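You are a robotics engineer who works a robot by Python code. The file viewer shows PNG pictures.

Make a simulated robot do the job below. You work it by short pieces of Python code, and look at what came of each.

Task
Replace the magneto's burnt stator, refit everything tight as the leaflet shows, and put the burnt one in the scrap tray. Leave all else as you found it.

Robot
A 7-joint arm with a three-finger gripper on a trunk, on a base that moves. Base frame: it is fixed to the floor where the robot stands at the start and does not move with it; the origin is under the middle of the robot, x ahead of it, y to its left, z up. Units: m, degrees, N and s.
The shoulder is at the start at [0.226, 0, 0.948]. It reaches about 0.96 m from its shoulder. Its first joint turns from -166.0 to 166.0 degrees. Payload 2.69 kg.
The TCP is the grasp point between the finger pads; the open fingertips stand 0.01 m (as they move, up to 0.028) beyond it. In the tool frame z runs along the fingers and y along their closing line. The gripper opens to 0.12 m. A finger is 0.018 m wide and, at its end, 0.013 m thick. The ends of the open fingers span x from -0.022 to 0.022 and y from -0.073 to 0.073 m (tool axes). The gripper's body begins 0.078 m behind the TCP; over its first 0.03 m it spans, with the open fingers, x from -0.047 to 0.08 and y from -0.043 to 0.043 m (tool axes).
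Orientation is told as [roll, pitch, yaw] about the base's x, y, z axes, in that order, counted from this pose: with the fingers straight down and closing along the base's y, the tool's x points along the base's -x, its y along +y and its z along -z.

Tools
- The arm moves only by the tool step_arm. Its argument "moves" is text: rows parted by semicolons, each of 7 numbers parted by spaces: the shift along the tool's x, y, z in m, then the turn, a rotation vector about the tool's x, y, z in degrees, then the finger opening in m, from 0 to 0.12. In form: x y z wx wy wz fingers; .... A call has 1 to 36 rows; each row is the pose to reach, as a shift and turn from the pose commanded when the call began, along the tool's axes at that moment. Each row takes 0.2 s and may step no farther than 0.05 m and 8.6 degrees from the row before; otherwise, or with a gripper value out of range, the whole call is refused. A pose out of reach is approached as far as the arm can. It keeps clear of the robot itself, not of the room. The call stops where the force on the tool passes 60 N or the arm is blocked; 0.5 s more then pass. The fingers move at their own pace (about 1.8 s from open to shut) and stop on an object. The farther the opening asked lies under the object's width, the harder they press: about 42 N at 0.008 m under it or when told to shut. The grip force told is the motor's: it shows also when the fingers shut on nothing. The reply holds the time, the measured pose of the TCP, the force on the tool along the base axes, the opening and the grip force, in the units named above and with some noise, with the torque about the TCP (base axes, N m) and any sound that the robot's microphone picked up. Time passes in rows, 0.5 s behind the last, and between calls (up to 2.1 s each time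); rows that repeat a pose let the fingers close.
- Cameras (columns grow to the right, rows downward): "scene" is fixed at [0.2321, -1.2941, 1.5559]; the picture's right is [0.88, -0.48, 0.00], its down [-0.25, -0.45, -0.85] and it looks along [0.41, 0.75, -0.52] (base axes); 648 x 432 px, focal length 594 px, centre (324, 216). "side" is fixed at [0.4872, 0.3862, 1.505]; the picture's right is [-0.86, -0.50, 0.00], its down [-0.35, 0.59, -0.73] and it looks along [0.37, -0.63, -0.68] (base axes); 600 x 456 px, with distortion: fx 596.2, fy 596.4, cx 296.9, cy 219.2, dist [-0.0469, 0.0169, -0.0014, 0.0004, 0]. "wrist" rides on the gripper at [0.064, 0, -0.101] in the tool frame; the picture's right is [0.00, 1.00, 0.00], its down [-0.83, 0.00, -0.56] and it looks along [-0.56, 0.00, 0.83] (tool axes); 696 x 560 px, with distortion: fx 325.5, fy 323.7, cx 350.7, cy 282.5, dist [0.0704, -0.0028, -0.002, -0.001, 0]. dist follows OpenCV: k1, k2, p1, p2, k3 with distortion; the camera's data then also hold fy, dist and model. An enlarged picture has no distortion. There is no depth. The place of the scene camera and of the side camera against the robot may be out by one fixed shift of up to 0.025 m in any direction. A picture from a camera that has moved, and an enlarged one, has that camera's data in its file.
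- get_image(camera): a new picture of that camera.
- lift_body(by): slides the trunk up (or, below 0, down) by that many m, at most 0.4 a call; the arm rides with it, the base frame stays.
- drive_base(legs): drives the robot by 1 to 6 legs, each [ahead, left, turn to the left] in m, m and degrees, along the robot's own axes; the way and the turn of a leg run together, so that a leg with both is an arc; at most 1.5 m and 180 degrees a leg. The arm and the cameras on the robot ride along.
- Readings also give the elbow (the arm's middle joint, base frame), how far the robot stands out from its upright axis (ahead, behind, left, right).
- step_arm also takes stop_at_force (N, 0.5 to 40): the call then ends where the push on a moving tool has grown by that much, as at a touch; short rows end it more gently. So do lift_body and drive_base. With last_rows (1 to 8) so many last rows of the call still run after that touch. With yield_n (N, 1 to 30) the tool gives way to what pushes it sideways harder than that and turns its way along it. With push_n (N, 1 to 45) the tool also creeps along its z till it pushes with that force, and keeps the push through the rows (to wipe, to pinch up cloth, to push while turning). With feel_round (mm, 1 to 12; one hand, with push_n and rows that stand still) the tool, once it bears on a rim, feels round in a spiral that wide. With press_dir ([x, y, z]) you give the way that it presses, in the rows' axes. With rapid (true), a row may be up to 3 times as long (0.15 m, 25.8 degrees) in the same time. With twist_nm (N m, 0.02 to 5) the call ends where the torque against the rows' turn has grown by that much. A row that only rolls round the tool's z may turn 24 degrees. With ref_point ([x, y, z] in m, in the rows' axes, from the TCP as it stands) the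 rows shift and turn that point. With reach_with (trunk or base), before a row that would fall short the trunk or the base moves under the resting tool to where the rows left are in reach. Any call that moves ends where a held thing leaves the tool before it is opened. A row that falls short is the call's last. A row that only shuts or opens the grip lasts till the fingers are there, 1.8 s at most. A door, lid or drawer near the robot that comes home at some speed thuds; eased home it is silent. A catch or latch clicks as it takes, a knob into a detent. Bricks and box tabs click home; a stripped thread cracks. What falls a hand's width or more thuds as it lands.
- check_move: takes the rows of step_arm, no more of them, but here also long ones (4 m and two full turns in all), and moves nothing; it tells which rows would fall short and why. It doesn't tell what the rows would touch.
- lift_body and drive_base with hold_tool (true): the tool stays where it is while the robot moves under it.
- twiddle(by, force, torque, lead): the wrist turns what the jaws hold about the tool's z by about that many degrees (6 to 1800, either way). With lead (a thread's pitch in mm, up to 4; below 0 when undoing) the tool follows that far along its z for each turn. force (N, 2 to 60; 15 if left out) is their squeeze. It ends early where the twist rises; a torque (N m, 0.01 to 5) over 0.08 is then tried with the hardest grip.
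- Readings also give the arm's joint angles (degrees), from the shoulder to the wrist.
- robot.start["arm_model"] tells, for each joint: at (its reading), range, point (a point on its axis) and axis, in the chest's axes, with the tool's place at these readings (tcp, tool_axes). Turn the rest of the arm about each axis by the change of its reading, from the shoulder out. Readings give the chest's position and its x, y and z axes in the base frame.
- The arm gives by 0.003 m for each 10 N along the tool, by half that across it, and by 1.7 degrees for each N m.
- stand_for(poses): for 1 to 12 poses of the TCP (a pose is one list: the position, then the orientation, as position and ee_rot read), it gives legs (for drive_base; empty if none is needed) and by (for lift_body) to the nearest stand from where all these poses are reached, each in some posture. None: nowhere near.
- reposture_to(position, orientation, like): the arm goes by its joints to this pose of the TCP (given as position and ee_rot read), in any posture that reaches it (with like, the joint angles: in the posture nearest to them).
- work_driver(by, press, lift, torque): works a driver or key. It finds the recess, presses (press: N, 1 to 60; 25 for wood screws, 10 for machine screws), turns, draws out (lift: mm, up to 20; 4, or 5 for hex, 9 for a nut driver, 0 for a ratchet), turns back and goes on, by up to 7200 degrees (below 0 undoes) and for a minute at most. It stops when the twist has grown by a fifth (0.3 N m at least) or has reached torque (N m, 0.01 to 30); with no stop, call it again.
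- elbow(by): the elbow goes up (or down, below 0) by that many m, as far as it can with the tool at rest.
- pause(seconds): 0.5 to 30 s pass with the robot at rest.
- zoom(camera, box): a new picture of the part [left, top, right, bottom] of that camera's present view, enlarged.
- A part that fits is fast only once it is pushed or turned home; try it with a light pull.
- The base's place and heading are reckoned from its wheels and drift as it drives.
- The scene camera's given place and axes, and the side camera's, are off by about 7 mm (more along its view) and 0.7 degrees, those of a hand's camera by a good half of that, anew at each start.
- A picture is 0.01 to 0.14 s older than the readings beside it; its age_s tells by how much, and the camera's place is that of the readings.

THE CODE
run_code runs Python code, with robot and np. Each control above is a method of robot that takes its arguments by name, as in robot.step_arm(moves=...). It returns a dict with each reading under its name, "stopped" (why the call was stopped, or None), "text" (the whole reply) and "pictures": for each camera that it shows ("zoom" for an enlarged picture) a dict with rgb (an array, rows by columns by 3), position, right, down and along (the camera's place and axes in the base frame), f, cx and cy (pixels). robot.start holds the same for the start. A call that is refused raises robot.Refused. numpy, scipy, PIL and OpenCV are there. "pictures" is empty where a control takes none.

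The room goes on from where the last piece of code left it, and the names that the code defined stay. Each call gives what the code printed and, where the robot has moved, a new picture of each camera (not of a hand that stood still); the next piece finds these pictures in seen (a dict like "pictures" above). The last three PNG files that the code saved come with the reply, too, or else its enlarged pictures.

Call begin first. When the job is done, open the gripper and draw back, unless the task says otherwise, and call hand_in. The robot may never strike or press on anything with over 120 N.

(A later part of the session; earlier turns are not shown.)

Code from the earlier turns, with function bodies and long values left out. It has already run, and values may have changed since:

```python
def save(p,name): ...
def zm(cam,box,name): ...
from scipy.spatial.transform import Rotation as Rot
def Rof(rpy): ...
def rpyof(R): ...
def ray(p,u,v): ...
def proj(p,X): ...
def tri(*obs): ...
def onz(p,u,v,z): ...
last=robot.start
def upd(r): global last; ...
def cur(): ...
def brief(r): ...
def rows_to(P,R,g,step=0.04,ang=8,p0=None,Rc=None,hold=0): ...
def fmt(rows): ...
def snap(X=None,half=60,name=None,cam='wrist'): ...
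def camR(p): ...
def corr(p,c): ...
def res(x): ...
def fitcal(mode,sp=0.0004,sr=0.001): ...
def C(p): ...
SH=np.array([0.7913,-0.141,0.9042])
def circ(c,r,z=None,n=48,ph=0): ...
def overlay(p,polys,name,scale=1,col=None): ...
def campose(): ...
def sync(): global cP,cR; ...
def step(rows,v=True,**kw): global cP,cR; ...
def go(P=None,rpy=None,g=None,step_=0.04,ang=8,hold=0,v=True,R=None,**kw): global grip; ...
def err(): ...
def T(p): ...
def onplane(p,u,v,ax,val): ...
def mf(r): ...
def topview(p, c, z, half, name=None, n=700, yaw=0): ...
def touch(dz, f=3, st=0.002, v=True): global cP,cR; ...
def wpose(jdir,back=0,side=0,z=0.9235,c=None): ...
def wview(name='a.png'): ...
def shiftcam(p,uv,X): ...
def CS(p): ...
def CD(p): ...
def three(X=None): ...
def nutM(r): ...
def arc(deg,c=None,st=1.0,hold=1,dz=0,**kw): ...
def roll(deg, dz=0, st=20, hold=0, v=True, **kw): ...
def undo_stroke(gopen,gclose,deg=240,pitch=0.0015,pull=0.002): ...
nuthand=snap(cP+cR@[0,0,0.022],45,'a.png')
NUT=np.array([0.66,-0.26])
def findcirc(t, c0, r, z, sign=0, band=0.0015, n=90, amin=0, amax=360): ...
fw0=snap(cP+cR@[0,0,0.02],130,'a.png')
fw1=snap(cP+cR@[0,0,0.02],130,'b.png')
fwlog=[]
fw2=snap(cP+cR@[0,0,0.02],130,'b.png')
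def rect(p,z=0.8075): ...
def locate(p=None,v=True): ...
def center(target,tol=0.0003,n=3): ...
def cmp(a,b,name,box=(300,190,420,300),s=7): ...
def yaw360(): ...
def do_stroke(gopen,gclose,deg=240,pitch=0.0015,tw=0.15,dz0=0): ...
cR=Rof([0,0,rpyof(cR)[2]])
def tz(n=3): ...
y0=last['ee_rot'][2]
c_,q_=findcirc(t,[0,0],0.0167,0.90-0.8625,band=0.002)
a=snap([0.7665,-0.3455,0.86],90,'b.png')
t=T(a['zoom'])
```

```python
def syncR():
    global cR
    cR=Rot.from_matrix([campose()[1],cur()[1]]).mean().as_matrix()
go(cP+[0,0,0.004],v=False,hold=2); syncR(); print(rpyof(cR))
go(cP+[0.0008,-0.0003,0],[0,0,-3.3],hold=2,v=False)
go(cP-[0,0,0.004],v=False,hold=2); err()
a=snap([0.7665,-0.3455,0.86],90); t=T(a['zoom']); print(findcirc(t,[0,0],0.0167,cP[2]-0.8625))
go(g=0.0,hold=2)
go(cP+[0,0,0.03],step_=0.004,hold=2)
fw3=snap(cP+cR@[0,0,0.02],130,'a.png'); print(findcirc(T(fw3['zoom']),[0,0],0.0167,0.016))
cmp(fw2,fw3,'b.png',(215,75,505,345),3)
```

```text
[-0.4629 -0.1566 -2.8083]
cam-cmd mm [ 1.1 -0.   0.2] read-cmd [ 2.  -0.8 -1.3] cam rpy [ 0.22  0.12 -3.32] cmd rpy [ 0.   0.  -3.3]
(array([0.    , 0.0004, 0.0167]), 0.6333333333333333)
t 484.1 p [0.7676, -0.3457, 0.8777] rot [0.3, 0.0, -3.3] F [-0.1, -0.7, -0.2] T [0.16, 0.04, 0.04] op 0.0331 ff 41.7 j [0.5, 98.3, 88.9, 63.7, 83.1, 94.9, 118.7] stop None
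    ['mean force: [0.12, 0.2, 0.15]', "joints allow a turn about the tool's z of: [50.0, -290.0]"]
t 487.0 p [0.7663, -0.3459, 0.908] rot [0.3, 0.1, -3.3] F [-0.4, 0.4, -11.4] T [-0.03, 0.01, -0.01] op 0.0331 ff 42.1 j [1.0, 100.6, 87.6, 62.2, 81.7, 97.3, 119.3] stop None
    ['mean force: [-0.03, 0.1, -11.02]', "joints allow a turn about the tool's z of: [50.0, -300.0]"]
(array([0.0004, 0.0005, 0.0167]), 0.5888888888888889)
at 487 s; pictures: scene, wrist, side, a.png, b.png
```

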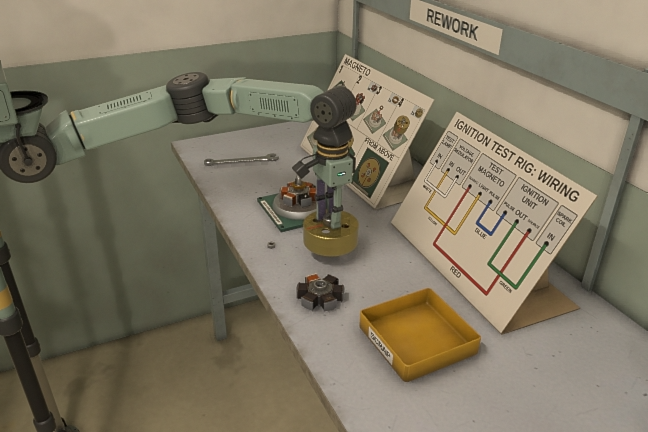

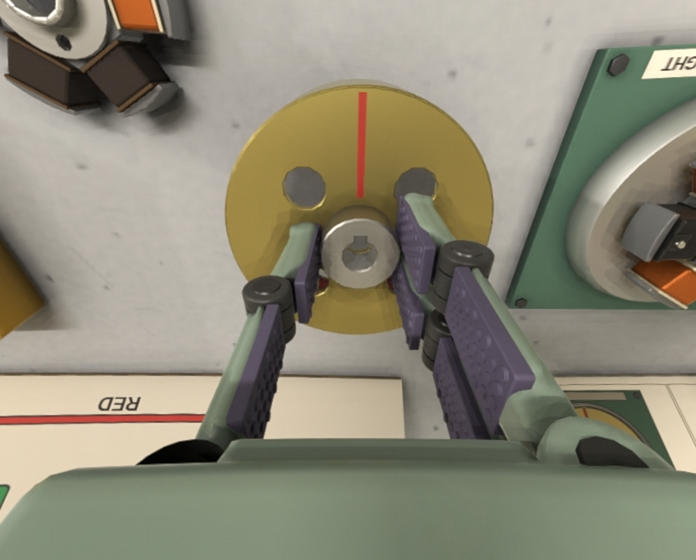

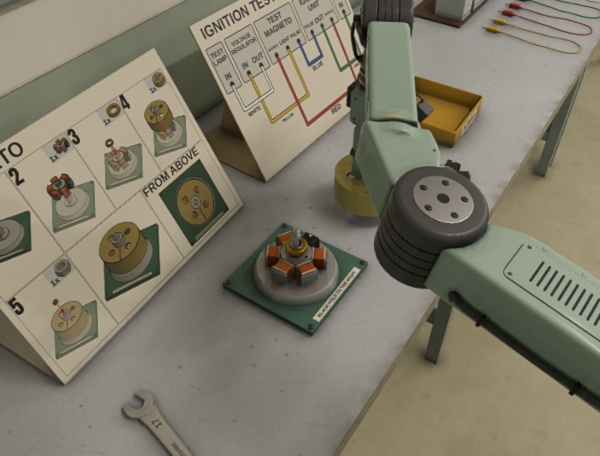

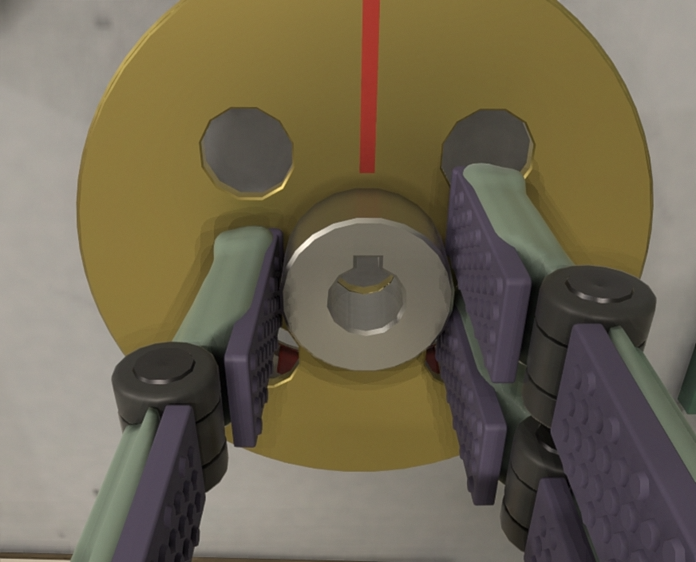

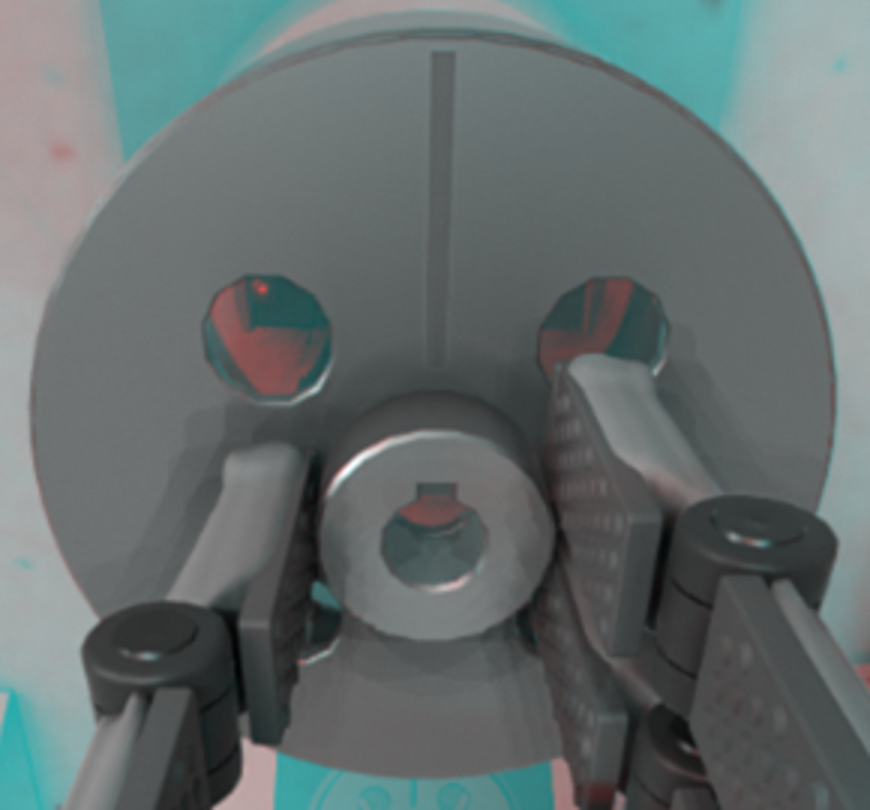

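```python
go([cP[0],cP[1],1.005],step_=0.012,v=False)
go([0.7905,-0.1415,1.005],[0,0,-3.35],step_=0.015,hold=2); err()
print('was'); locate(fw0['full']); locate(fw1['full'])
for c_,p_,s_ in fwlog: locate(s_['full'])
print('now'); locate()
touch(0.04,f=5,st=0.004); locate()
snap(SH-[0,0,0.01],45,'c.png',cam='scene');
```

```text
t 492.8 p [0.7909, -0.1424, 1.0051] rot [0.3, 0.1, -3.3] F [-0.3, -0.6, -10.7] T [-0.01, -0.03, 0.01] op 0.0331 ff 42.4 j [-24.1, 107.0, 79.1, 72.8, 76.5, 105.3, 131.1] stop None
    ['mean force: [0.19, -0.03, -11.08]', "joints allow a turn about the tool's z of: [40.0, -310.0]"]
cam-cmd mm [ 0.4 -0.4  0.3] read-cmd [ 0.4 -0.9  0.1] cam rpy [ 0.25  0.22 -3.3 ] cmd rpy [ 0.    0.   -3.35]
was
cc 0.947 TCP [ 0.7916 -0.1415  0.9075] rel axis mm [ 0.29 -0.46] e [-0.03 -0.53] dz 0.8 rpy [-0.03 -0.16 -3.4 ] yaw -3.10
cc 0.960 TCP [ 0.7921 -0.1416  0.9217] rel axis mm [ 0.77 -0.63] e [-0.25  0.9 ] dz -0.5 rpy [ 0.    0.05 -3.34] yaw -2.92
cc 0.935 TCP [ 0.7923 -0.1406  0.9352] rel axis mm [0.98 0.38] e [ 0.35 -0.97] dz 0.9 rpy [-0.01 -0.08 -3.26] yaw -2.84
cc 0.879 TCP [ 0.7918 -0.1417  0.9456] rel axis mm [ 0.48 -0.67] e [0.3  0.39] dz 0.6 rpy [ 0.09 -0.05 -3.33] yaw -3.25
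cc 0.918 TCP [ 0.7919 -0.1414  0.9552] rel axis mm [ 0.58 -0.42] e [-0.61 -0.19] dz 0.8 rpy [ 0.02 -0.04 -3.33] yaw -3.22
cc 0.918 TCP [ 0.7924 -0.1407  0.9653] rel axis mm [1.11 0.34] e [-0.39 -0.97] dz -0.6 rpy [-0.04 -0.13 -3.33] yaw -3.22
cc 0.880 TCP [ 0.7923 -0.1407  0.9754] rel axis mm [1.02 0.33] e [ 0.83 -0.11] dz 0.9 rpy [ 0.07 -0.03 -3.39] yaw -3.23
cc 0.944 TCP [ 0.7919 -0.1408  0.9853] rel axis mm [0.56 0.25] e [-1.18  0.01] dz -0.1 rpy [ 0.05 -0.04 -3.31] yaw -3.21
cc 0.950 TCP [ 0.792  -0.141   0.9954] rel axis mm [0.66 0.02] e [-1.27 -0.26] dz 0.1 rpy [ 0.08 -0.05 -3.35] yaw -3.21
cc 0.894 TCP [ 0.7918 -0.1409  1.0057] rel axis mm [0.54 0.06] e [ 0.16 -0.98] dz -0.7 rpy [ 0.04 -0.   -3.37] yaw -3.23
now
cc 0.956 TCP [ 0.7925 -0.142   1.0053] rel axis mm [ 1.17 -1.02] e [-1.54  0.17] dz -0.0 rpy [ 0.25  0.22 -3.3 ] yaw -3.18
no touch [ 0.7905 -0.1415  0.965 ] [0.7926, -0.142, 0.9653] [-0.1, 0.3, -12.1] [0.0, 0.03, 0.0]
cc 0.905 TCP [ 0.7925 -0.142   0.9655] rel axis mm [ 1.16 -0.97] e [-0.24  0.6 ] dz 0.3 rpy [ 0.32  0.23 -3.34] yaw -3.18
at 495 s; pictures: scene, wrist, side, c.png
```

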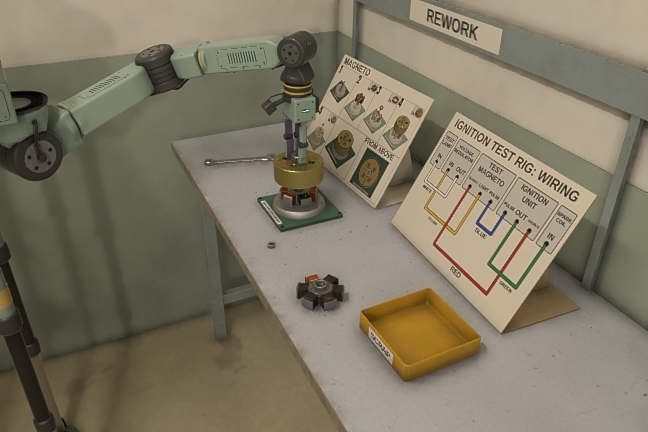

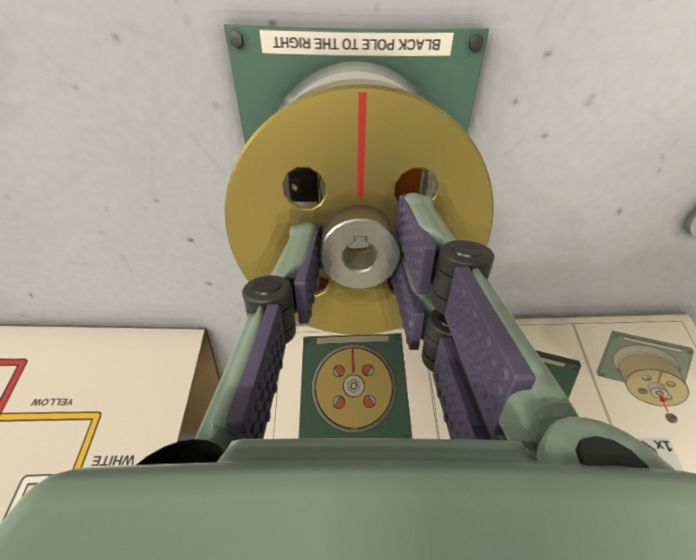

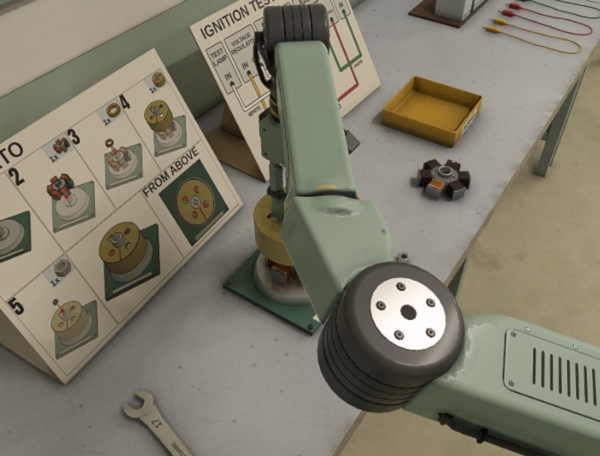

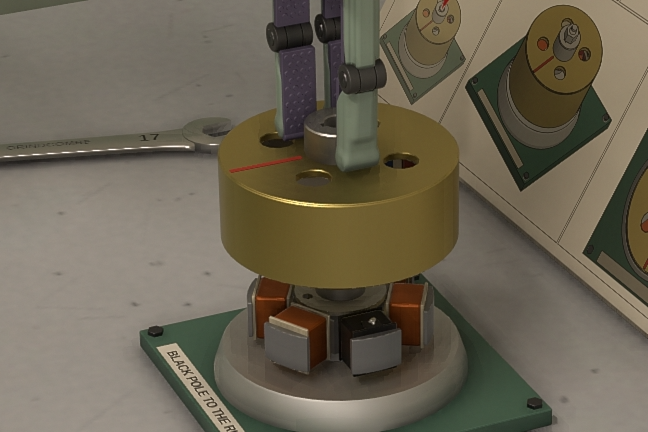

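```python
cR=Rof([0.27,0.22,-3.33])
go(cP+[-0.0007,0.0005,0],[0,-0.03,-3.35],v=False)
touch(0.02,f=5,st=0.003); locate()
touch(0.016,f=5,st=0.002); locate()
snap(cP+cR@[0,0,0.02],60,'a.png');snap(SH-[0,0,0.03],45,'c.png',cam='scene');
```

```text
no touch [ 0.7898 -0.141   0.945 ] [0.7904, -0.1409, 0.9452] [-0.3, -0.2, -11.8] [-0.02, 0.0, -0.01]
cc 0.889 TCP [ 0.7908 -0.141   0.9452] rel axis mm [-0.54 -0.03] e [ 0.5  -2.13] dz 0.5 rpy [ 0.06 -0.26 -3.23] yaw -3.22
no touch [ 0.7898 -0.141   0.929 ] [0.7916, -0.1433, 0.9295] [0.3, -0.7, -11.4] [0.01, 0.02, -0.02]
cc 0.931 TCP [ 0.7915 -0.1412  0.9295] rel axis mm [ 0.21 -0.18] e [-0.39 -0.45] dz 1.7 rpy [ 0.03 -0.24 -3.26] yaw -3.03
at 500 s; pictures: scene, wrist, side, a.png, c.png
```

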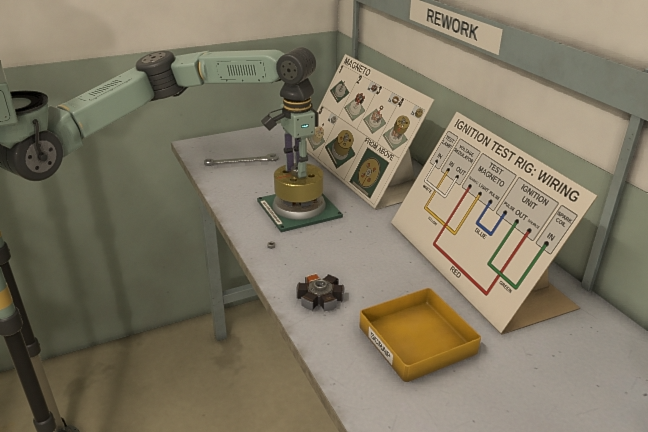

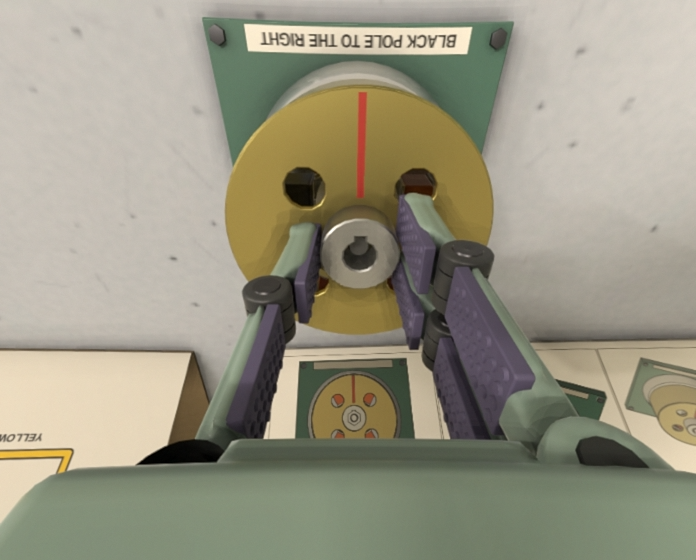

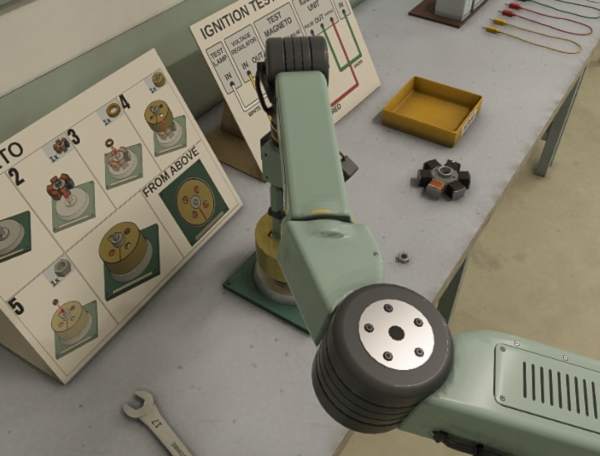

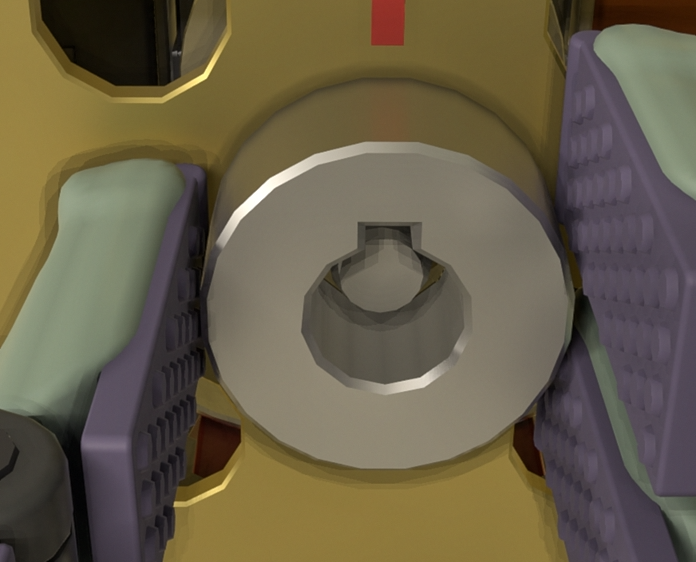

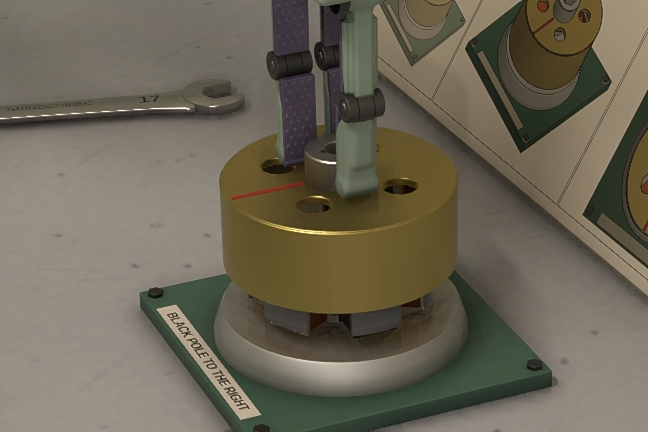

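```python
touch(0.026,f=6,st=0.0015); locate()
r=go(hold=3)
f4=snap(cP+cR@[0,0,0.02],130,'a.png');snap(SH-[0,0,0.03],45,'c.png',cam='scene');
```

```text
touch [ 0.7898 -0.141   0.9072] [0.7917, -0.1424, 0.9072] [0.4, -0.3, -8.7] [-0.01, 0.02, 0.0]
cc 0.949 TCP [ 0.7916 -0.1416  0.9079] rel axis mm [ 0.27 -0.57] e [0.66 0.39] dz 0.6 rpy [ 0.07 -0.23 -3.28] yaw -3.06
t 504.8 p [0.7917, -0.1425, 0.9072] rot [0.0, -0.2, -3.4] F [-1.2, -0.6, -11.0] T [-0.04, 0.07, 0.0] op 0.0331 ff 41.3 j [-27.0, 99.6, 83.9, 81.0, 81.6, 97.3, 128.3] stop None
    ['mean force: [-0.87, -0.06, -10.19]', "joints allow a turn about the tool's z of: [40.0, -310.0]"]
at 505 s; pictures: scene, wrist, side, a.png, c.png
```

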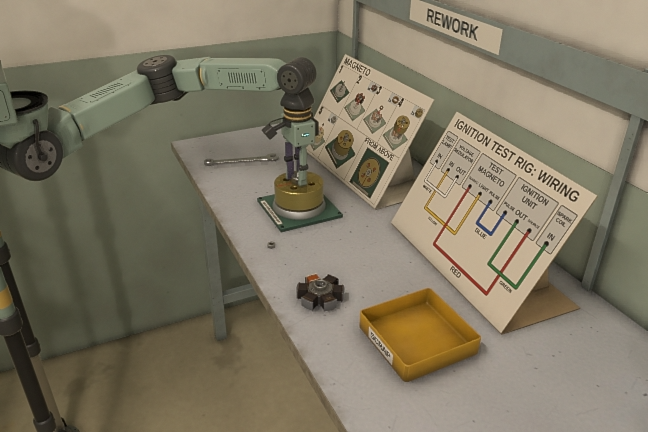

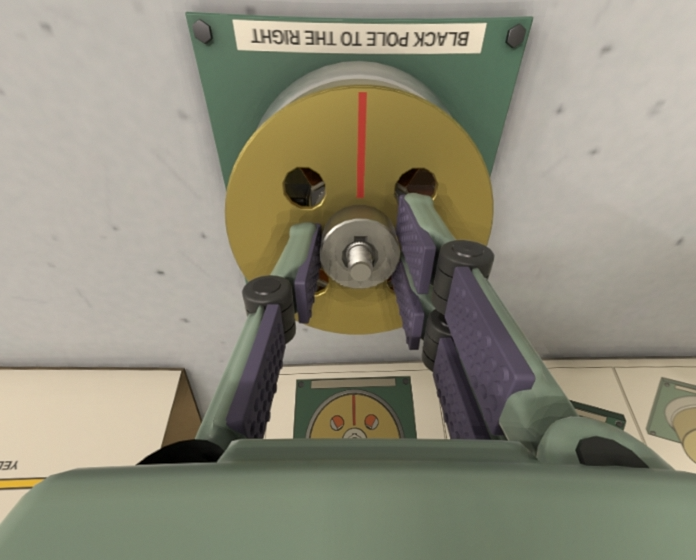

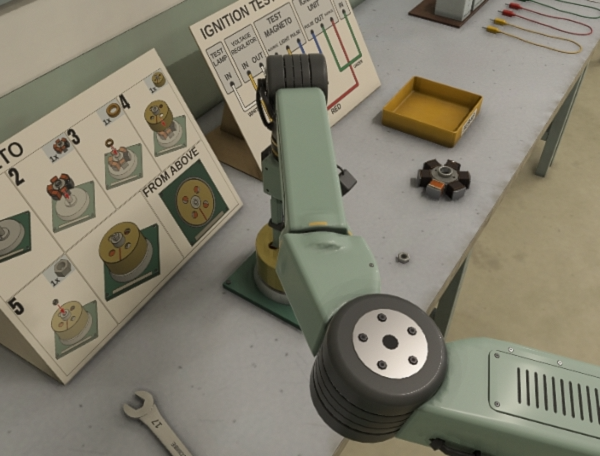

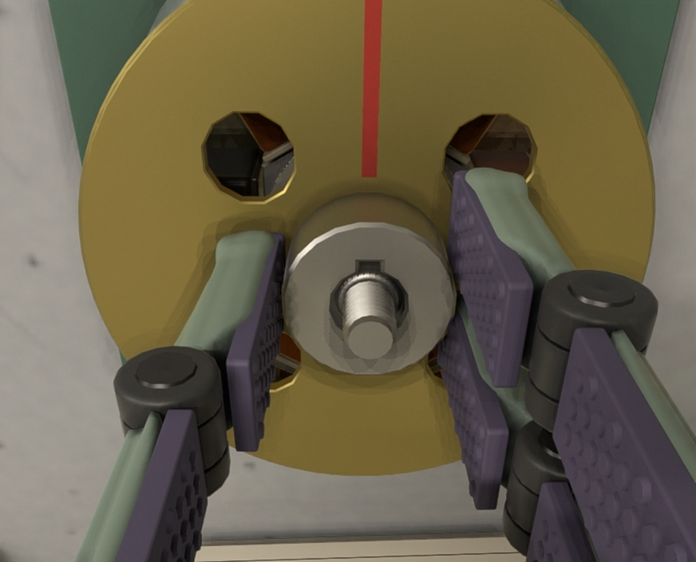

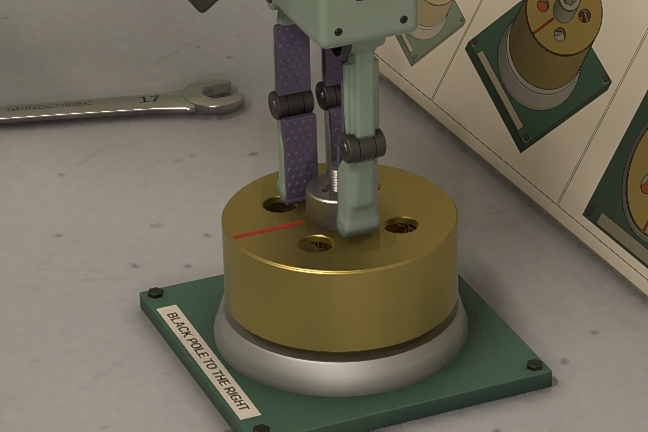

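```python
for k in range(7):
    r=go(cP-[0,0,0.0012],hold=2,v=False); print(cP[2],r['position'],mf(r))
    if mf(r)[2]>4: break
go([cP[0],cP[1],0.9045],hold=1)
go(cP+[0,0,0.002],g=0.048,hold=1,v=False)
go([cP[0],cP[1],0.96],step_=0.012,hold=1,v=False); syncR(); print(rpyof(cR))
go([*NUT,0.96],[0,0,0],g=0.03,v=False)
go([*NUT,0.845],step_=0.03,hold=2); err()
a=snap([*NUT,0.805],45,'b.png'); t=T(a['zoom']); print(findcirc(t,[0,0],0.0053,0.845-0.8075,band=0.002))
```

```text
0.9060356484432671 [0.7916, -0.1423, 0.9072] [ 0.46 -0.92 -8.28]
0.9048356484432671 [0.7915, -0.1423, 0.9072] [ 2.4  -1.58 -4.07]
0.9036356484432672 [0.7915, -0.1423, 0.9072] [ 2.62 -1.46 -1.76]
0.9024356484432672 [0.7915, -0.1424, 0.9072] [ 2.5  -1.37  0.03]
0.9012356484432672 [0.7914, -0.1423, 0.9072] [ 2.37 -1.43  2.01]
0.9000356484432672 [0.7914, -0.1423, 0.9072] [ 2.4  -1.18  3.64]
0.8988356484432672 [0.7915, -0.1424, 0.9071] [0.21 0.22 5.6 ]
t 510.2 p [0.7915, -0.1424, 0.9072] rot [0.0, -0.4, -3.2] F [3.1, -1.4, -3.1] T [0.01, -0.08, 0.01] op 0.0331 ff 41.9 j [-27.1, 99.7, 83.9, 81.2, 81.7, 97.2, 128.2] stop None
    ["joints allow a turn about the tool's z of: [40.0, -310.0]"]
[ 0.0064 -0.3732 -3.3792]
t 515.6 p [0.6625, -0.261, 0.8447] rot [0.2, 0.3, -0.1] F [-0.1, -0.3, 0.3] T [0.03, -0.02, -0.01] op 0.0299 ff 0.1 j [-20.0, 97.6, 88.6, 101.1, 82.1, 90.1, 98.7] stop None
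    ['mean force: [0.23, -0.15, -0.25]', "joints allow a turn about the tool's z of: [70.0, -280.0]"]
cam-cmd mm [ 1.  -1.1  0.8] read-cmd [ 2.5 -1.  -0.3] cam rpy [0.23 0.23 0.06] cmd rpy [-0.  0.  0.]
(array([0.0014, 0.0005, 0.0053]), 0.8333333333333334)
at 516 s; pictures: scene, wrist, side, b.png
```

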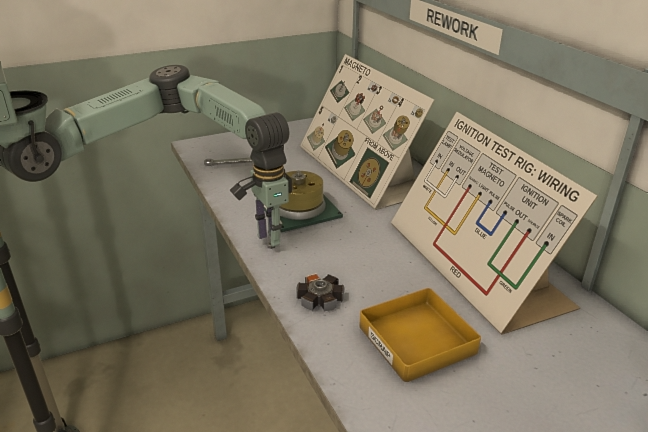

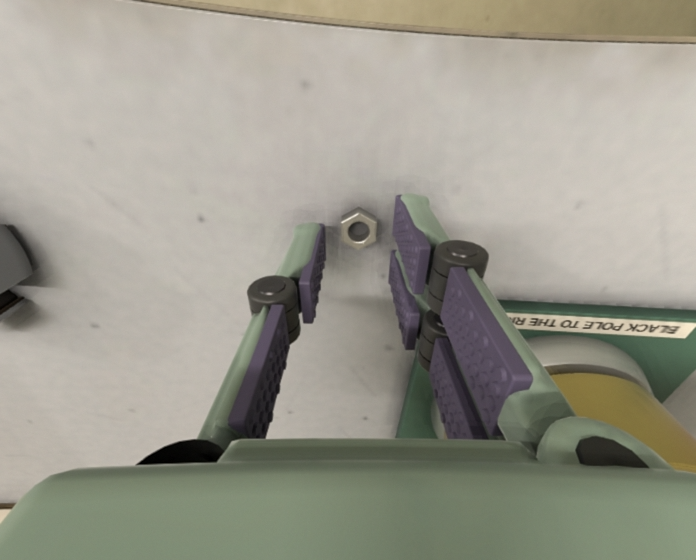

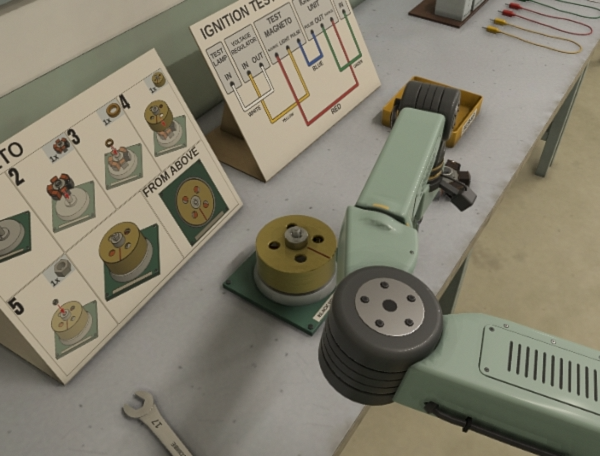

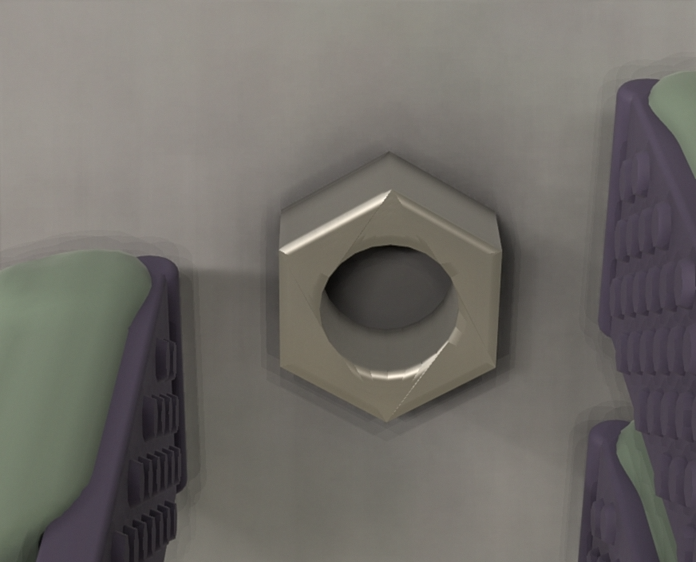

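```python
print('was',findcirc(T(nuthand['zoom']),[0,0],0.0053,0.0208,band=0.002))
cR=Rof([0.2,0.2,0]); go(cP+[-0.0012,0.0005,-0.009],[0,0,0],step_=0.004,v=False)
touch(0.012,f=2.5,st=0.001); zt=cP[2]
go(cP+[0,0,0.0008],hold=1,v=False)
for k in range(3):
    a=snap([*NUT,0.805],45,'b.png'); c_,q_=findcirc(T(a['zoom']),[0,0],0.0053,0.0215,band=0.002); print(c_,q_)
    if abs(c_[0])<0.0004: break
    go(cP+cR@[c_[0],c_[1]*0.5,0],hold=1,v=False)
```

```text
was (array([0.0013, 0.0002, 0.0053]), 0.7111111111111111)
touch [ 0.6588 -0.2595  0.8289] [0.6599, -0.261, 0.8295] [-0.6, 0.7, 0.3] [0.01, 0.01, 0.02]
[-0.0005  0.0009  0.0052] 0.8111111111111111
[0.001  0.0004 0.0052] 0.7888888888888889
[ 0.0001 -0.0002  0.0052] 0.8111111111111111
at 521 s; pictures: scene, wrist, side, b.png
```

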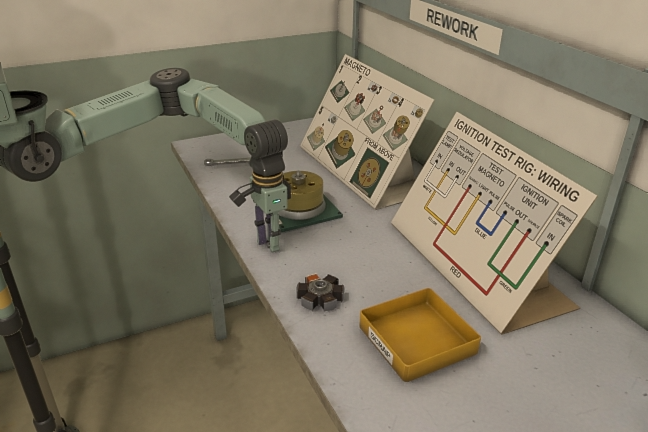

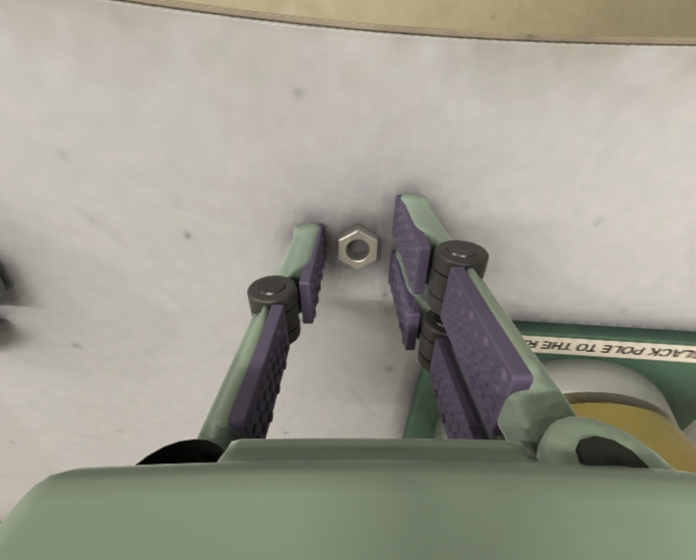

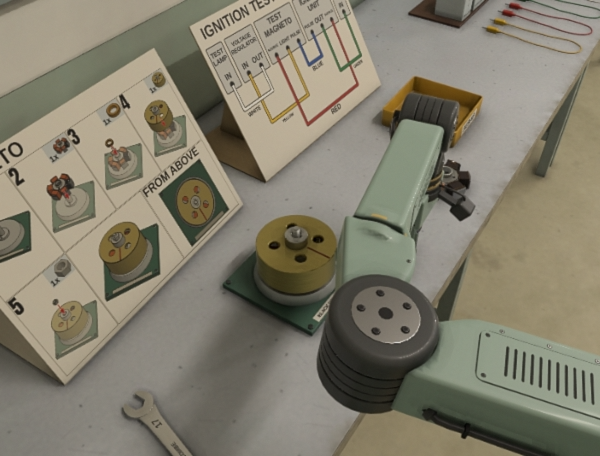

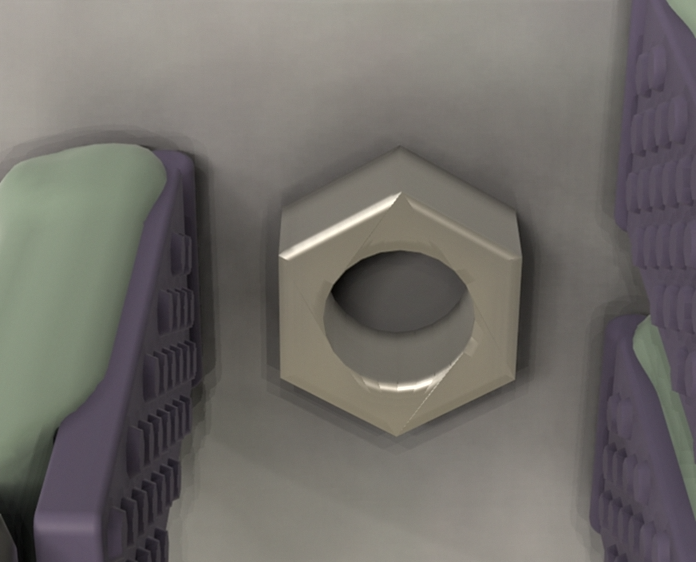

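```python
go(g=0.011,hold=2)
go(cP+[0,0,0.03],step_=0.008,hold=1,v=False)
nh=snap(cP+cR@[0,0,0.022],45,'a.png'); print(findcirc(T(nh['zoom']),[0,0],0.0053,0.0215,band=0.002))
go([cP[0],cP[1],0.96],v=False)
go([0.7900,-0.1410,0.96],[0,0,-3.5],step_=0.03,v=False)
go([0.7900,-0.1410,0.939],step_=0.004,hold=2); locate()
a=snap(cP+cR@[0,0,0.025],45,'b.png');snap(SH,18,'c.png',cam='scene');
```

```text
t 522.3 p [0.6608, -0.2608, 0.8294] rot [-0.3, 0.1, -0.1] F [-0.1, 0.5, 0.3] T [0.03, -0.01, -0.01] op 0.0174 ff 25.0 j [-20.4, 96.4, 89.8, 102.1, 83.6, 88.6, 98.3] stop None
    ['mean force: [-0.24, 0.08, 0.0]', "joints allow a turn about the tool's z of: [70.0, -280.0]"]
(array([-0.0004,  0.0003,  0.0053]), 0.5666666666666667)
t 527.8 p [0.7914, -0.1427, 0.9384] rot [-0.4, -0.1, -3.4] F [0.1, 0.8, -0.5] T [0.01, 0.01, 0.01] op 0.0174 ff 24.0 j [-26.7, 101.8, 82.1, 79.3, 79.6, 99.4, 129.2] stop None
    ['mean force: [0.41, 0.18, -0.08]', "joints allow a turn about the tool's z of: [40.0, -310.0]"]
cc 0.877 TCP [ 0.7908 -0.1412  0.9381] rel axis mm [-0.48 -0.18] e [ 0.17 -0.66] dz 0.6 rpy [-0.41 -0.14 -3.48] yaw -3.42
at 528 s; pictures: scene, wrist, side, a.png, b.png, c.png
```

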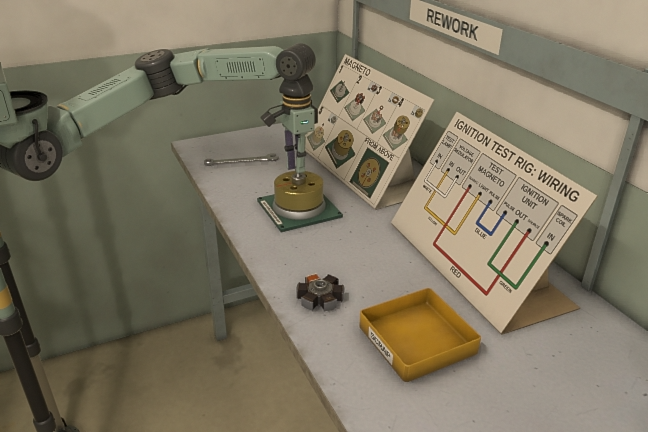

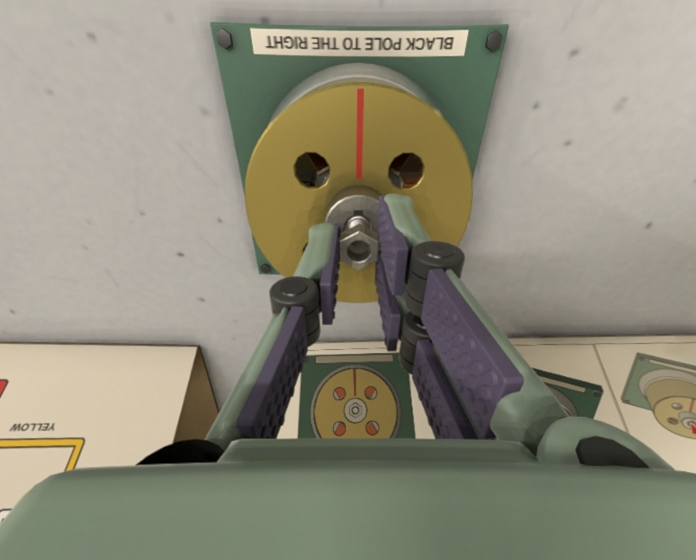

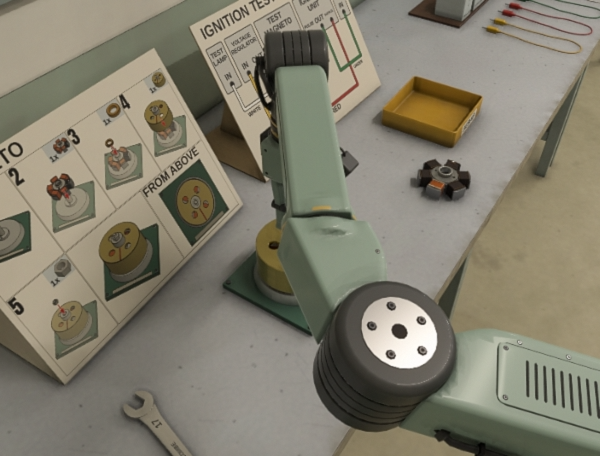

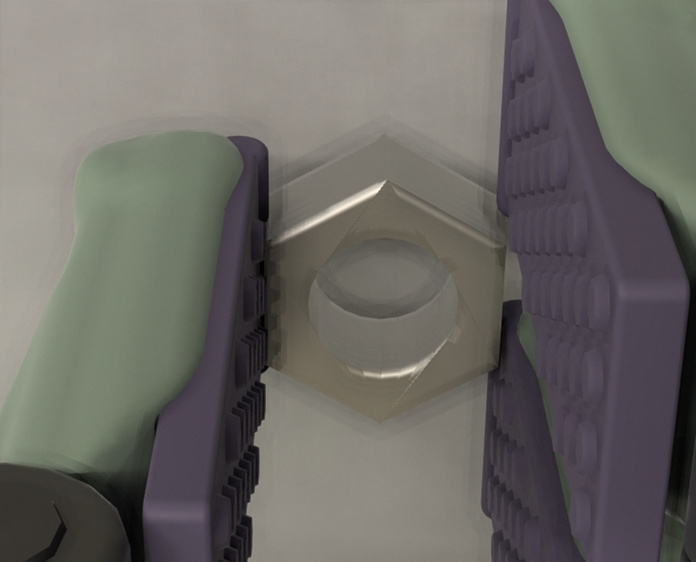

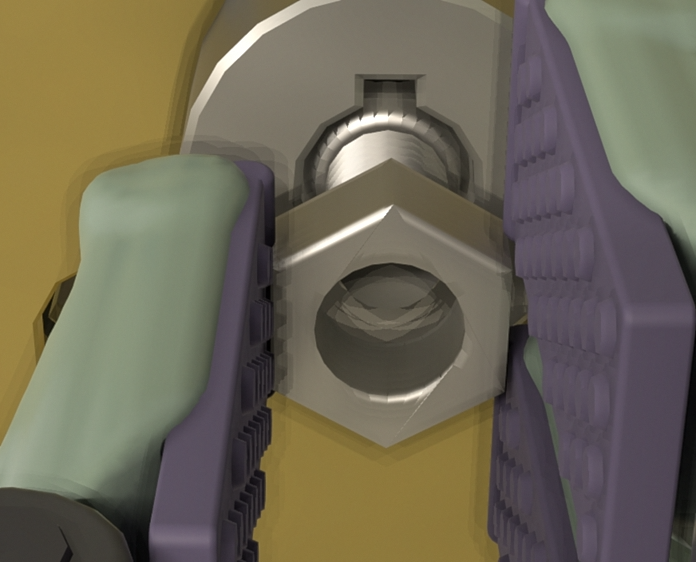

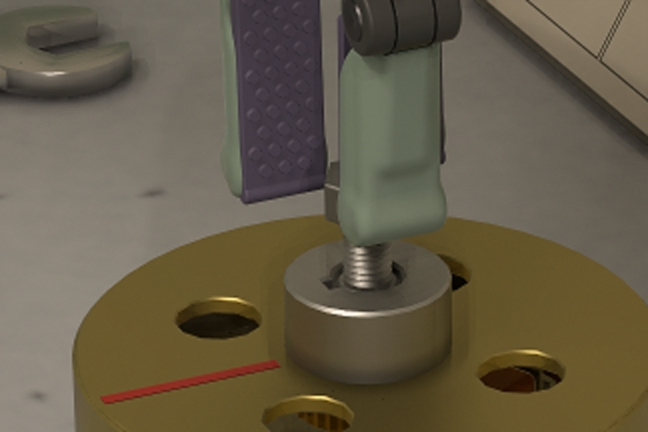

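```python
cR=Rof([-0.25,-0.05,-3.5]); go(cP+[0.0002,-0.0001,0],[0,0,-3.5],v=False)
touch(0.016,f=3,st=0.001); locate()
r=go(hold=3)
a=snap(cP+cR@[0,0,0.025],45,'b.png');snap(SH,18,'c.png',cam='scene');
```

```text
touch [ 0.7902 -0.1411  0.9354] [0.7917, -0.1422, 0.9363] [-1.0, 0.0, 0.3] [-0.04, 0.0, 0.0]
cc 0.935 TCP [ 0.7912 -0.1413  0.9358] rel axis mm [-0.05 -0.26] e [-1.15 -0.02] dz 1.1 rpy [-0.33 -0.02 -3.47] yaw -3.41
t 530.5 p [0.7917, -0.1423, 0.9363] rot [-0.4, -0.1, -3.4] F [0.2, 0.4, -0.2] T [0.01, 0.01, 0.0] op 0.0174 ff 24.0 j [-26.7, 101.6, 82.3, 79.4, 79.7, 99.2, 129.2] stop None
    ['mean force: [-0.67, 0.08, 0.13]', "joints allow a turn about the tool's z of: [40.0, -310.0]"]
at 531 s; pictures: scene, wrist, side, b.png, c.png
```

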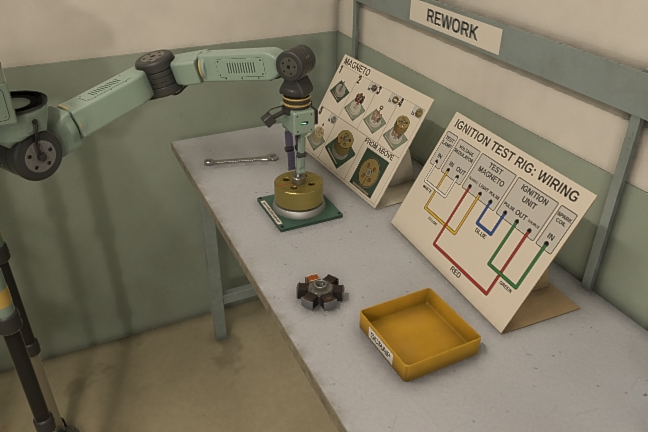

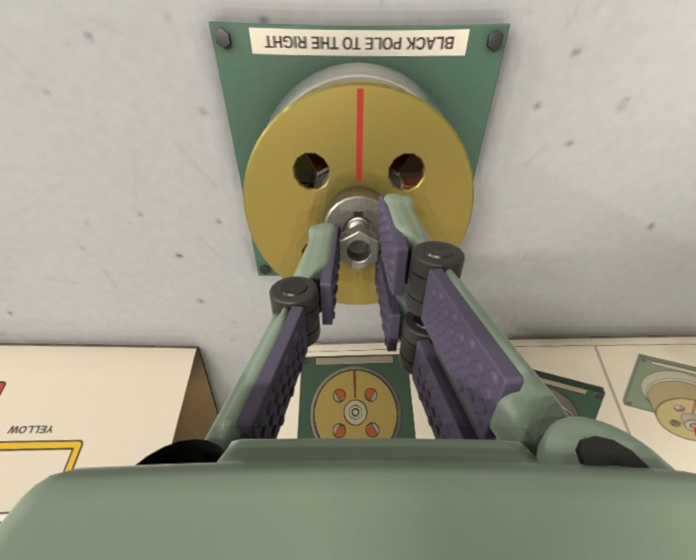

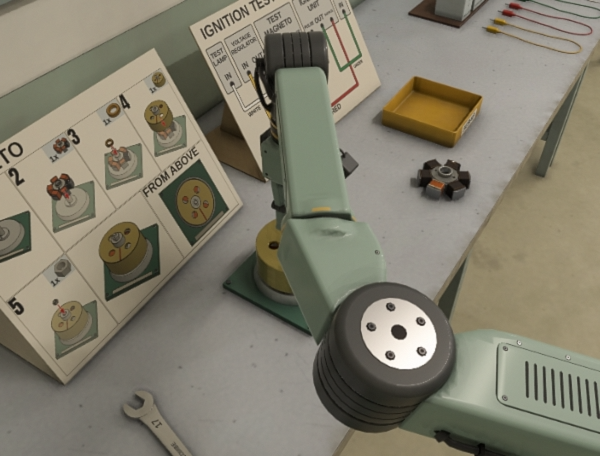

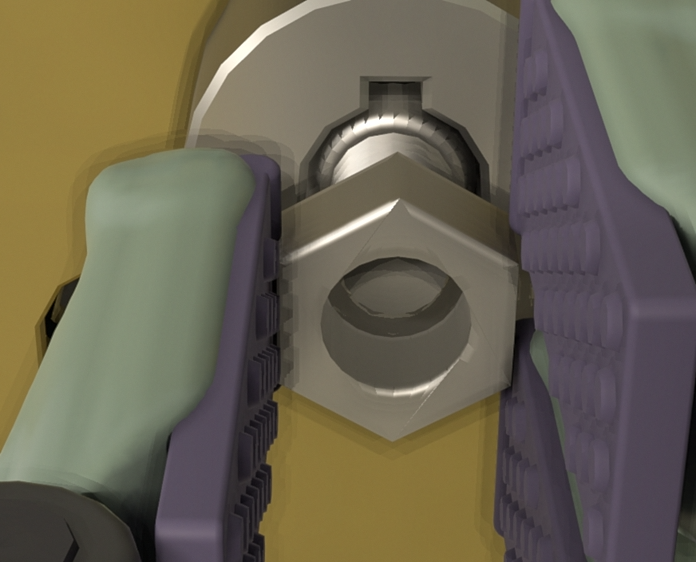

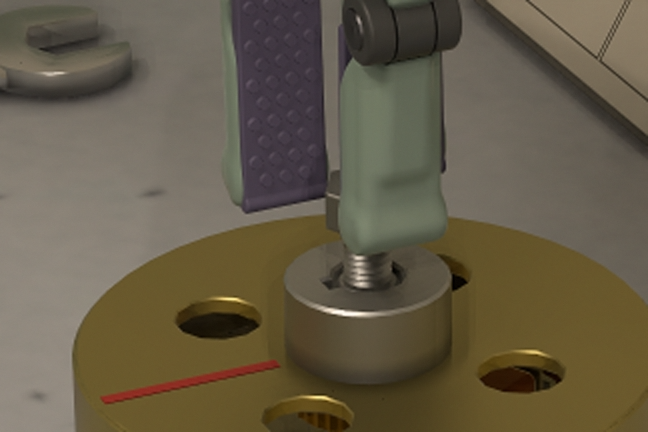

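```python
go(cP+[-0.0008,0,0.001],v=False)
touch(0.014,f=4,st=0.001); locate()
r=go(hold=3)
a=snap(cP+cR@[0,0,0.025],45,'b.png');snap(SH,18,'c.png',cam='scene');
```

```text
touch [ 0.7894 -0.1411  0.9284] [0.7906, -0.1415, 0.929] [0.4, -0.6, 0.3] [0.08, 0.02, -0.03]
cc 0.890 TCP [ 0.7903 -0.1412  0.9285] rel axis mm [-1.03 -0.15] e [-0.28  0.43] dz 0.5 rpy [-0.33 -0.19 -3.48] yaw -3.46
t 534.9 p [0.7906, -0.1415, 0.929] rot [-0.4, -0.2, -3.4] F [-0.4, 0.0, 0.1] T [-0.01, -0.01, 0.01] op 0.0174 ff 24.7 j [-27.0, 101.1, 82.7, 80.1, 80.1, 98.6, 128.9] stop None
    ['mean force: [-0.14, 0.16, 0.11]', "joints allow a turn about the tool's z of: [40.0, -310.0]"]
at 535 s; pictures: scene, wrist, side, b.png, c.png
```

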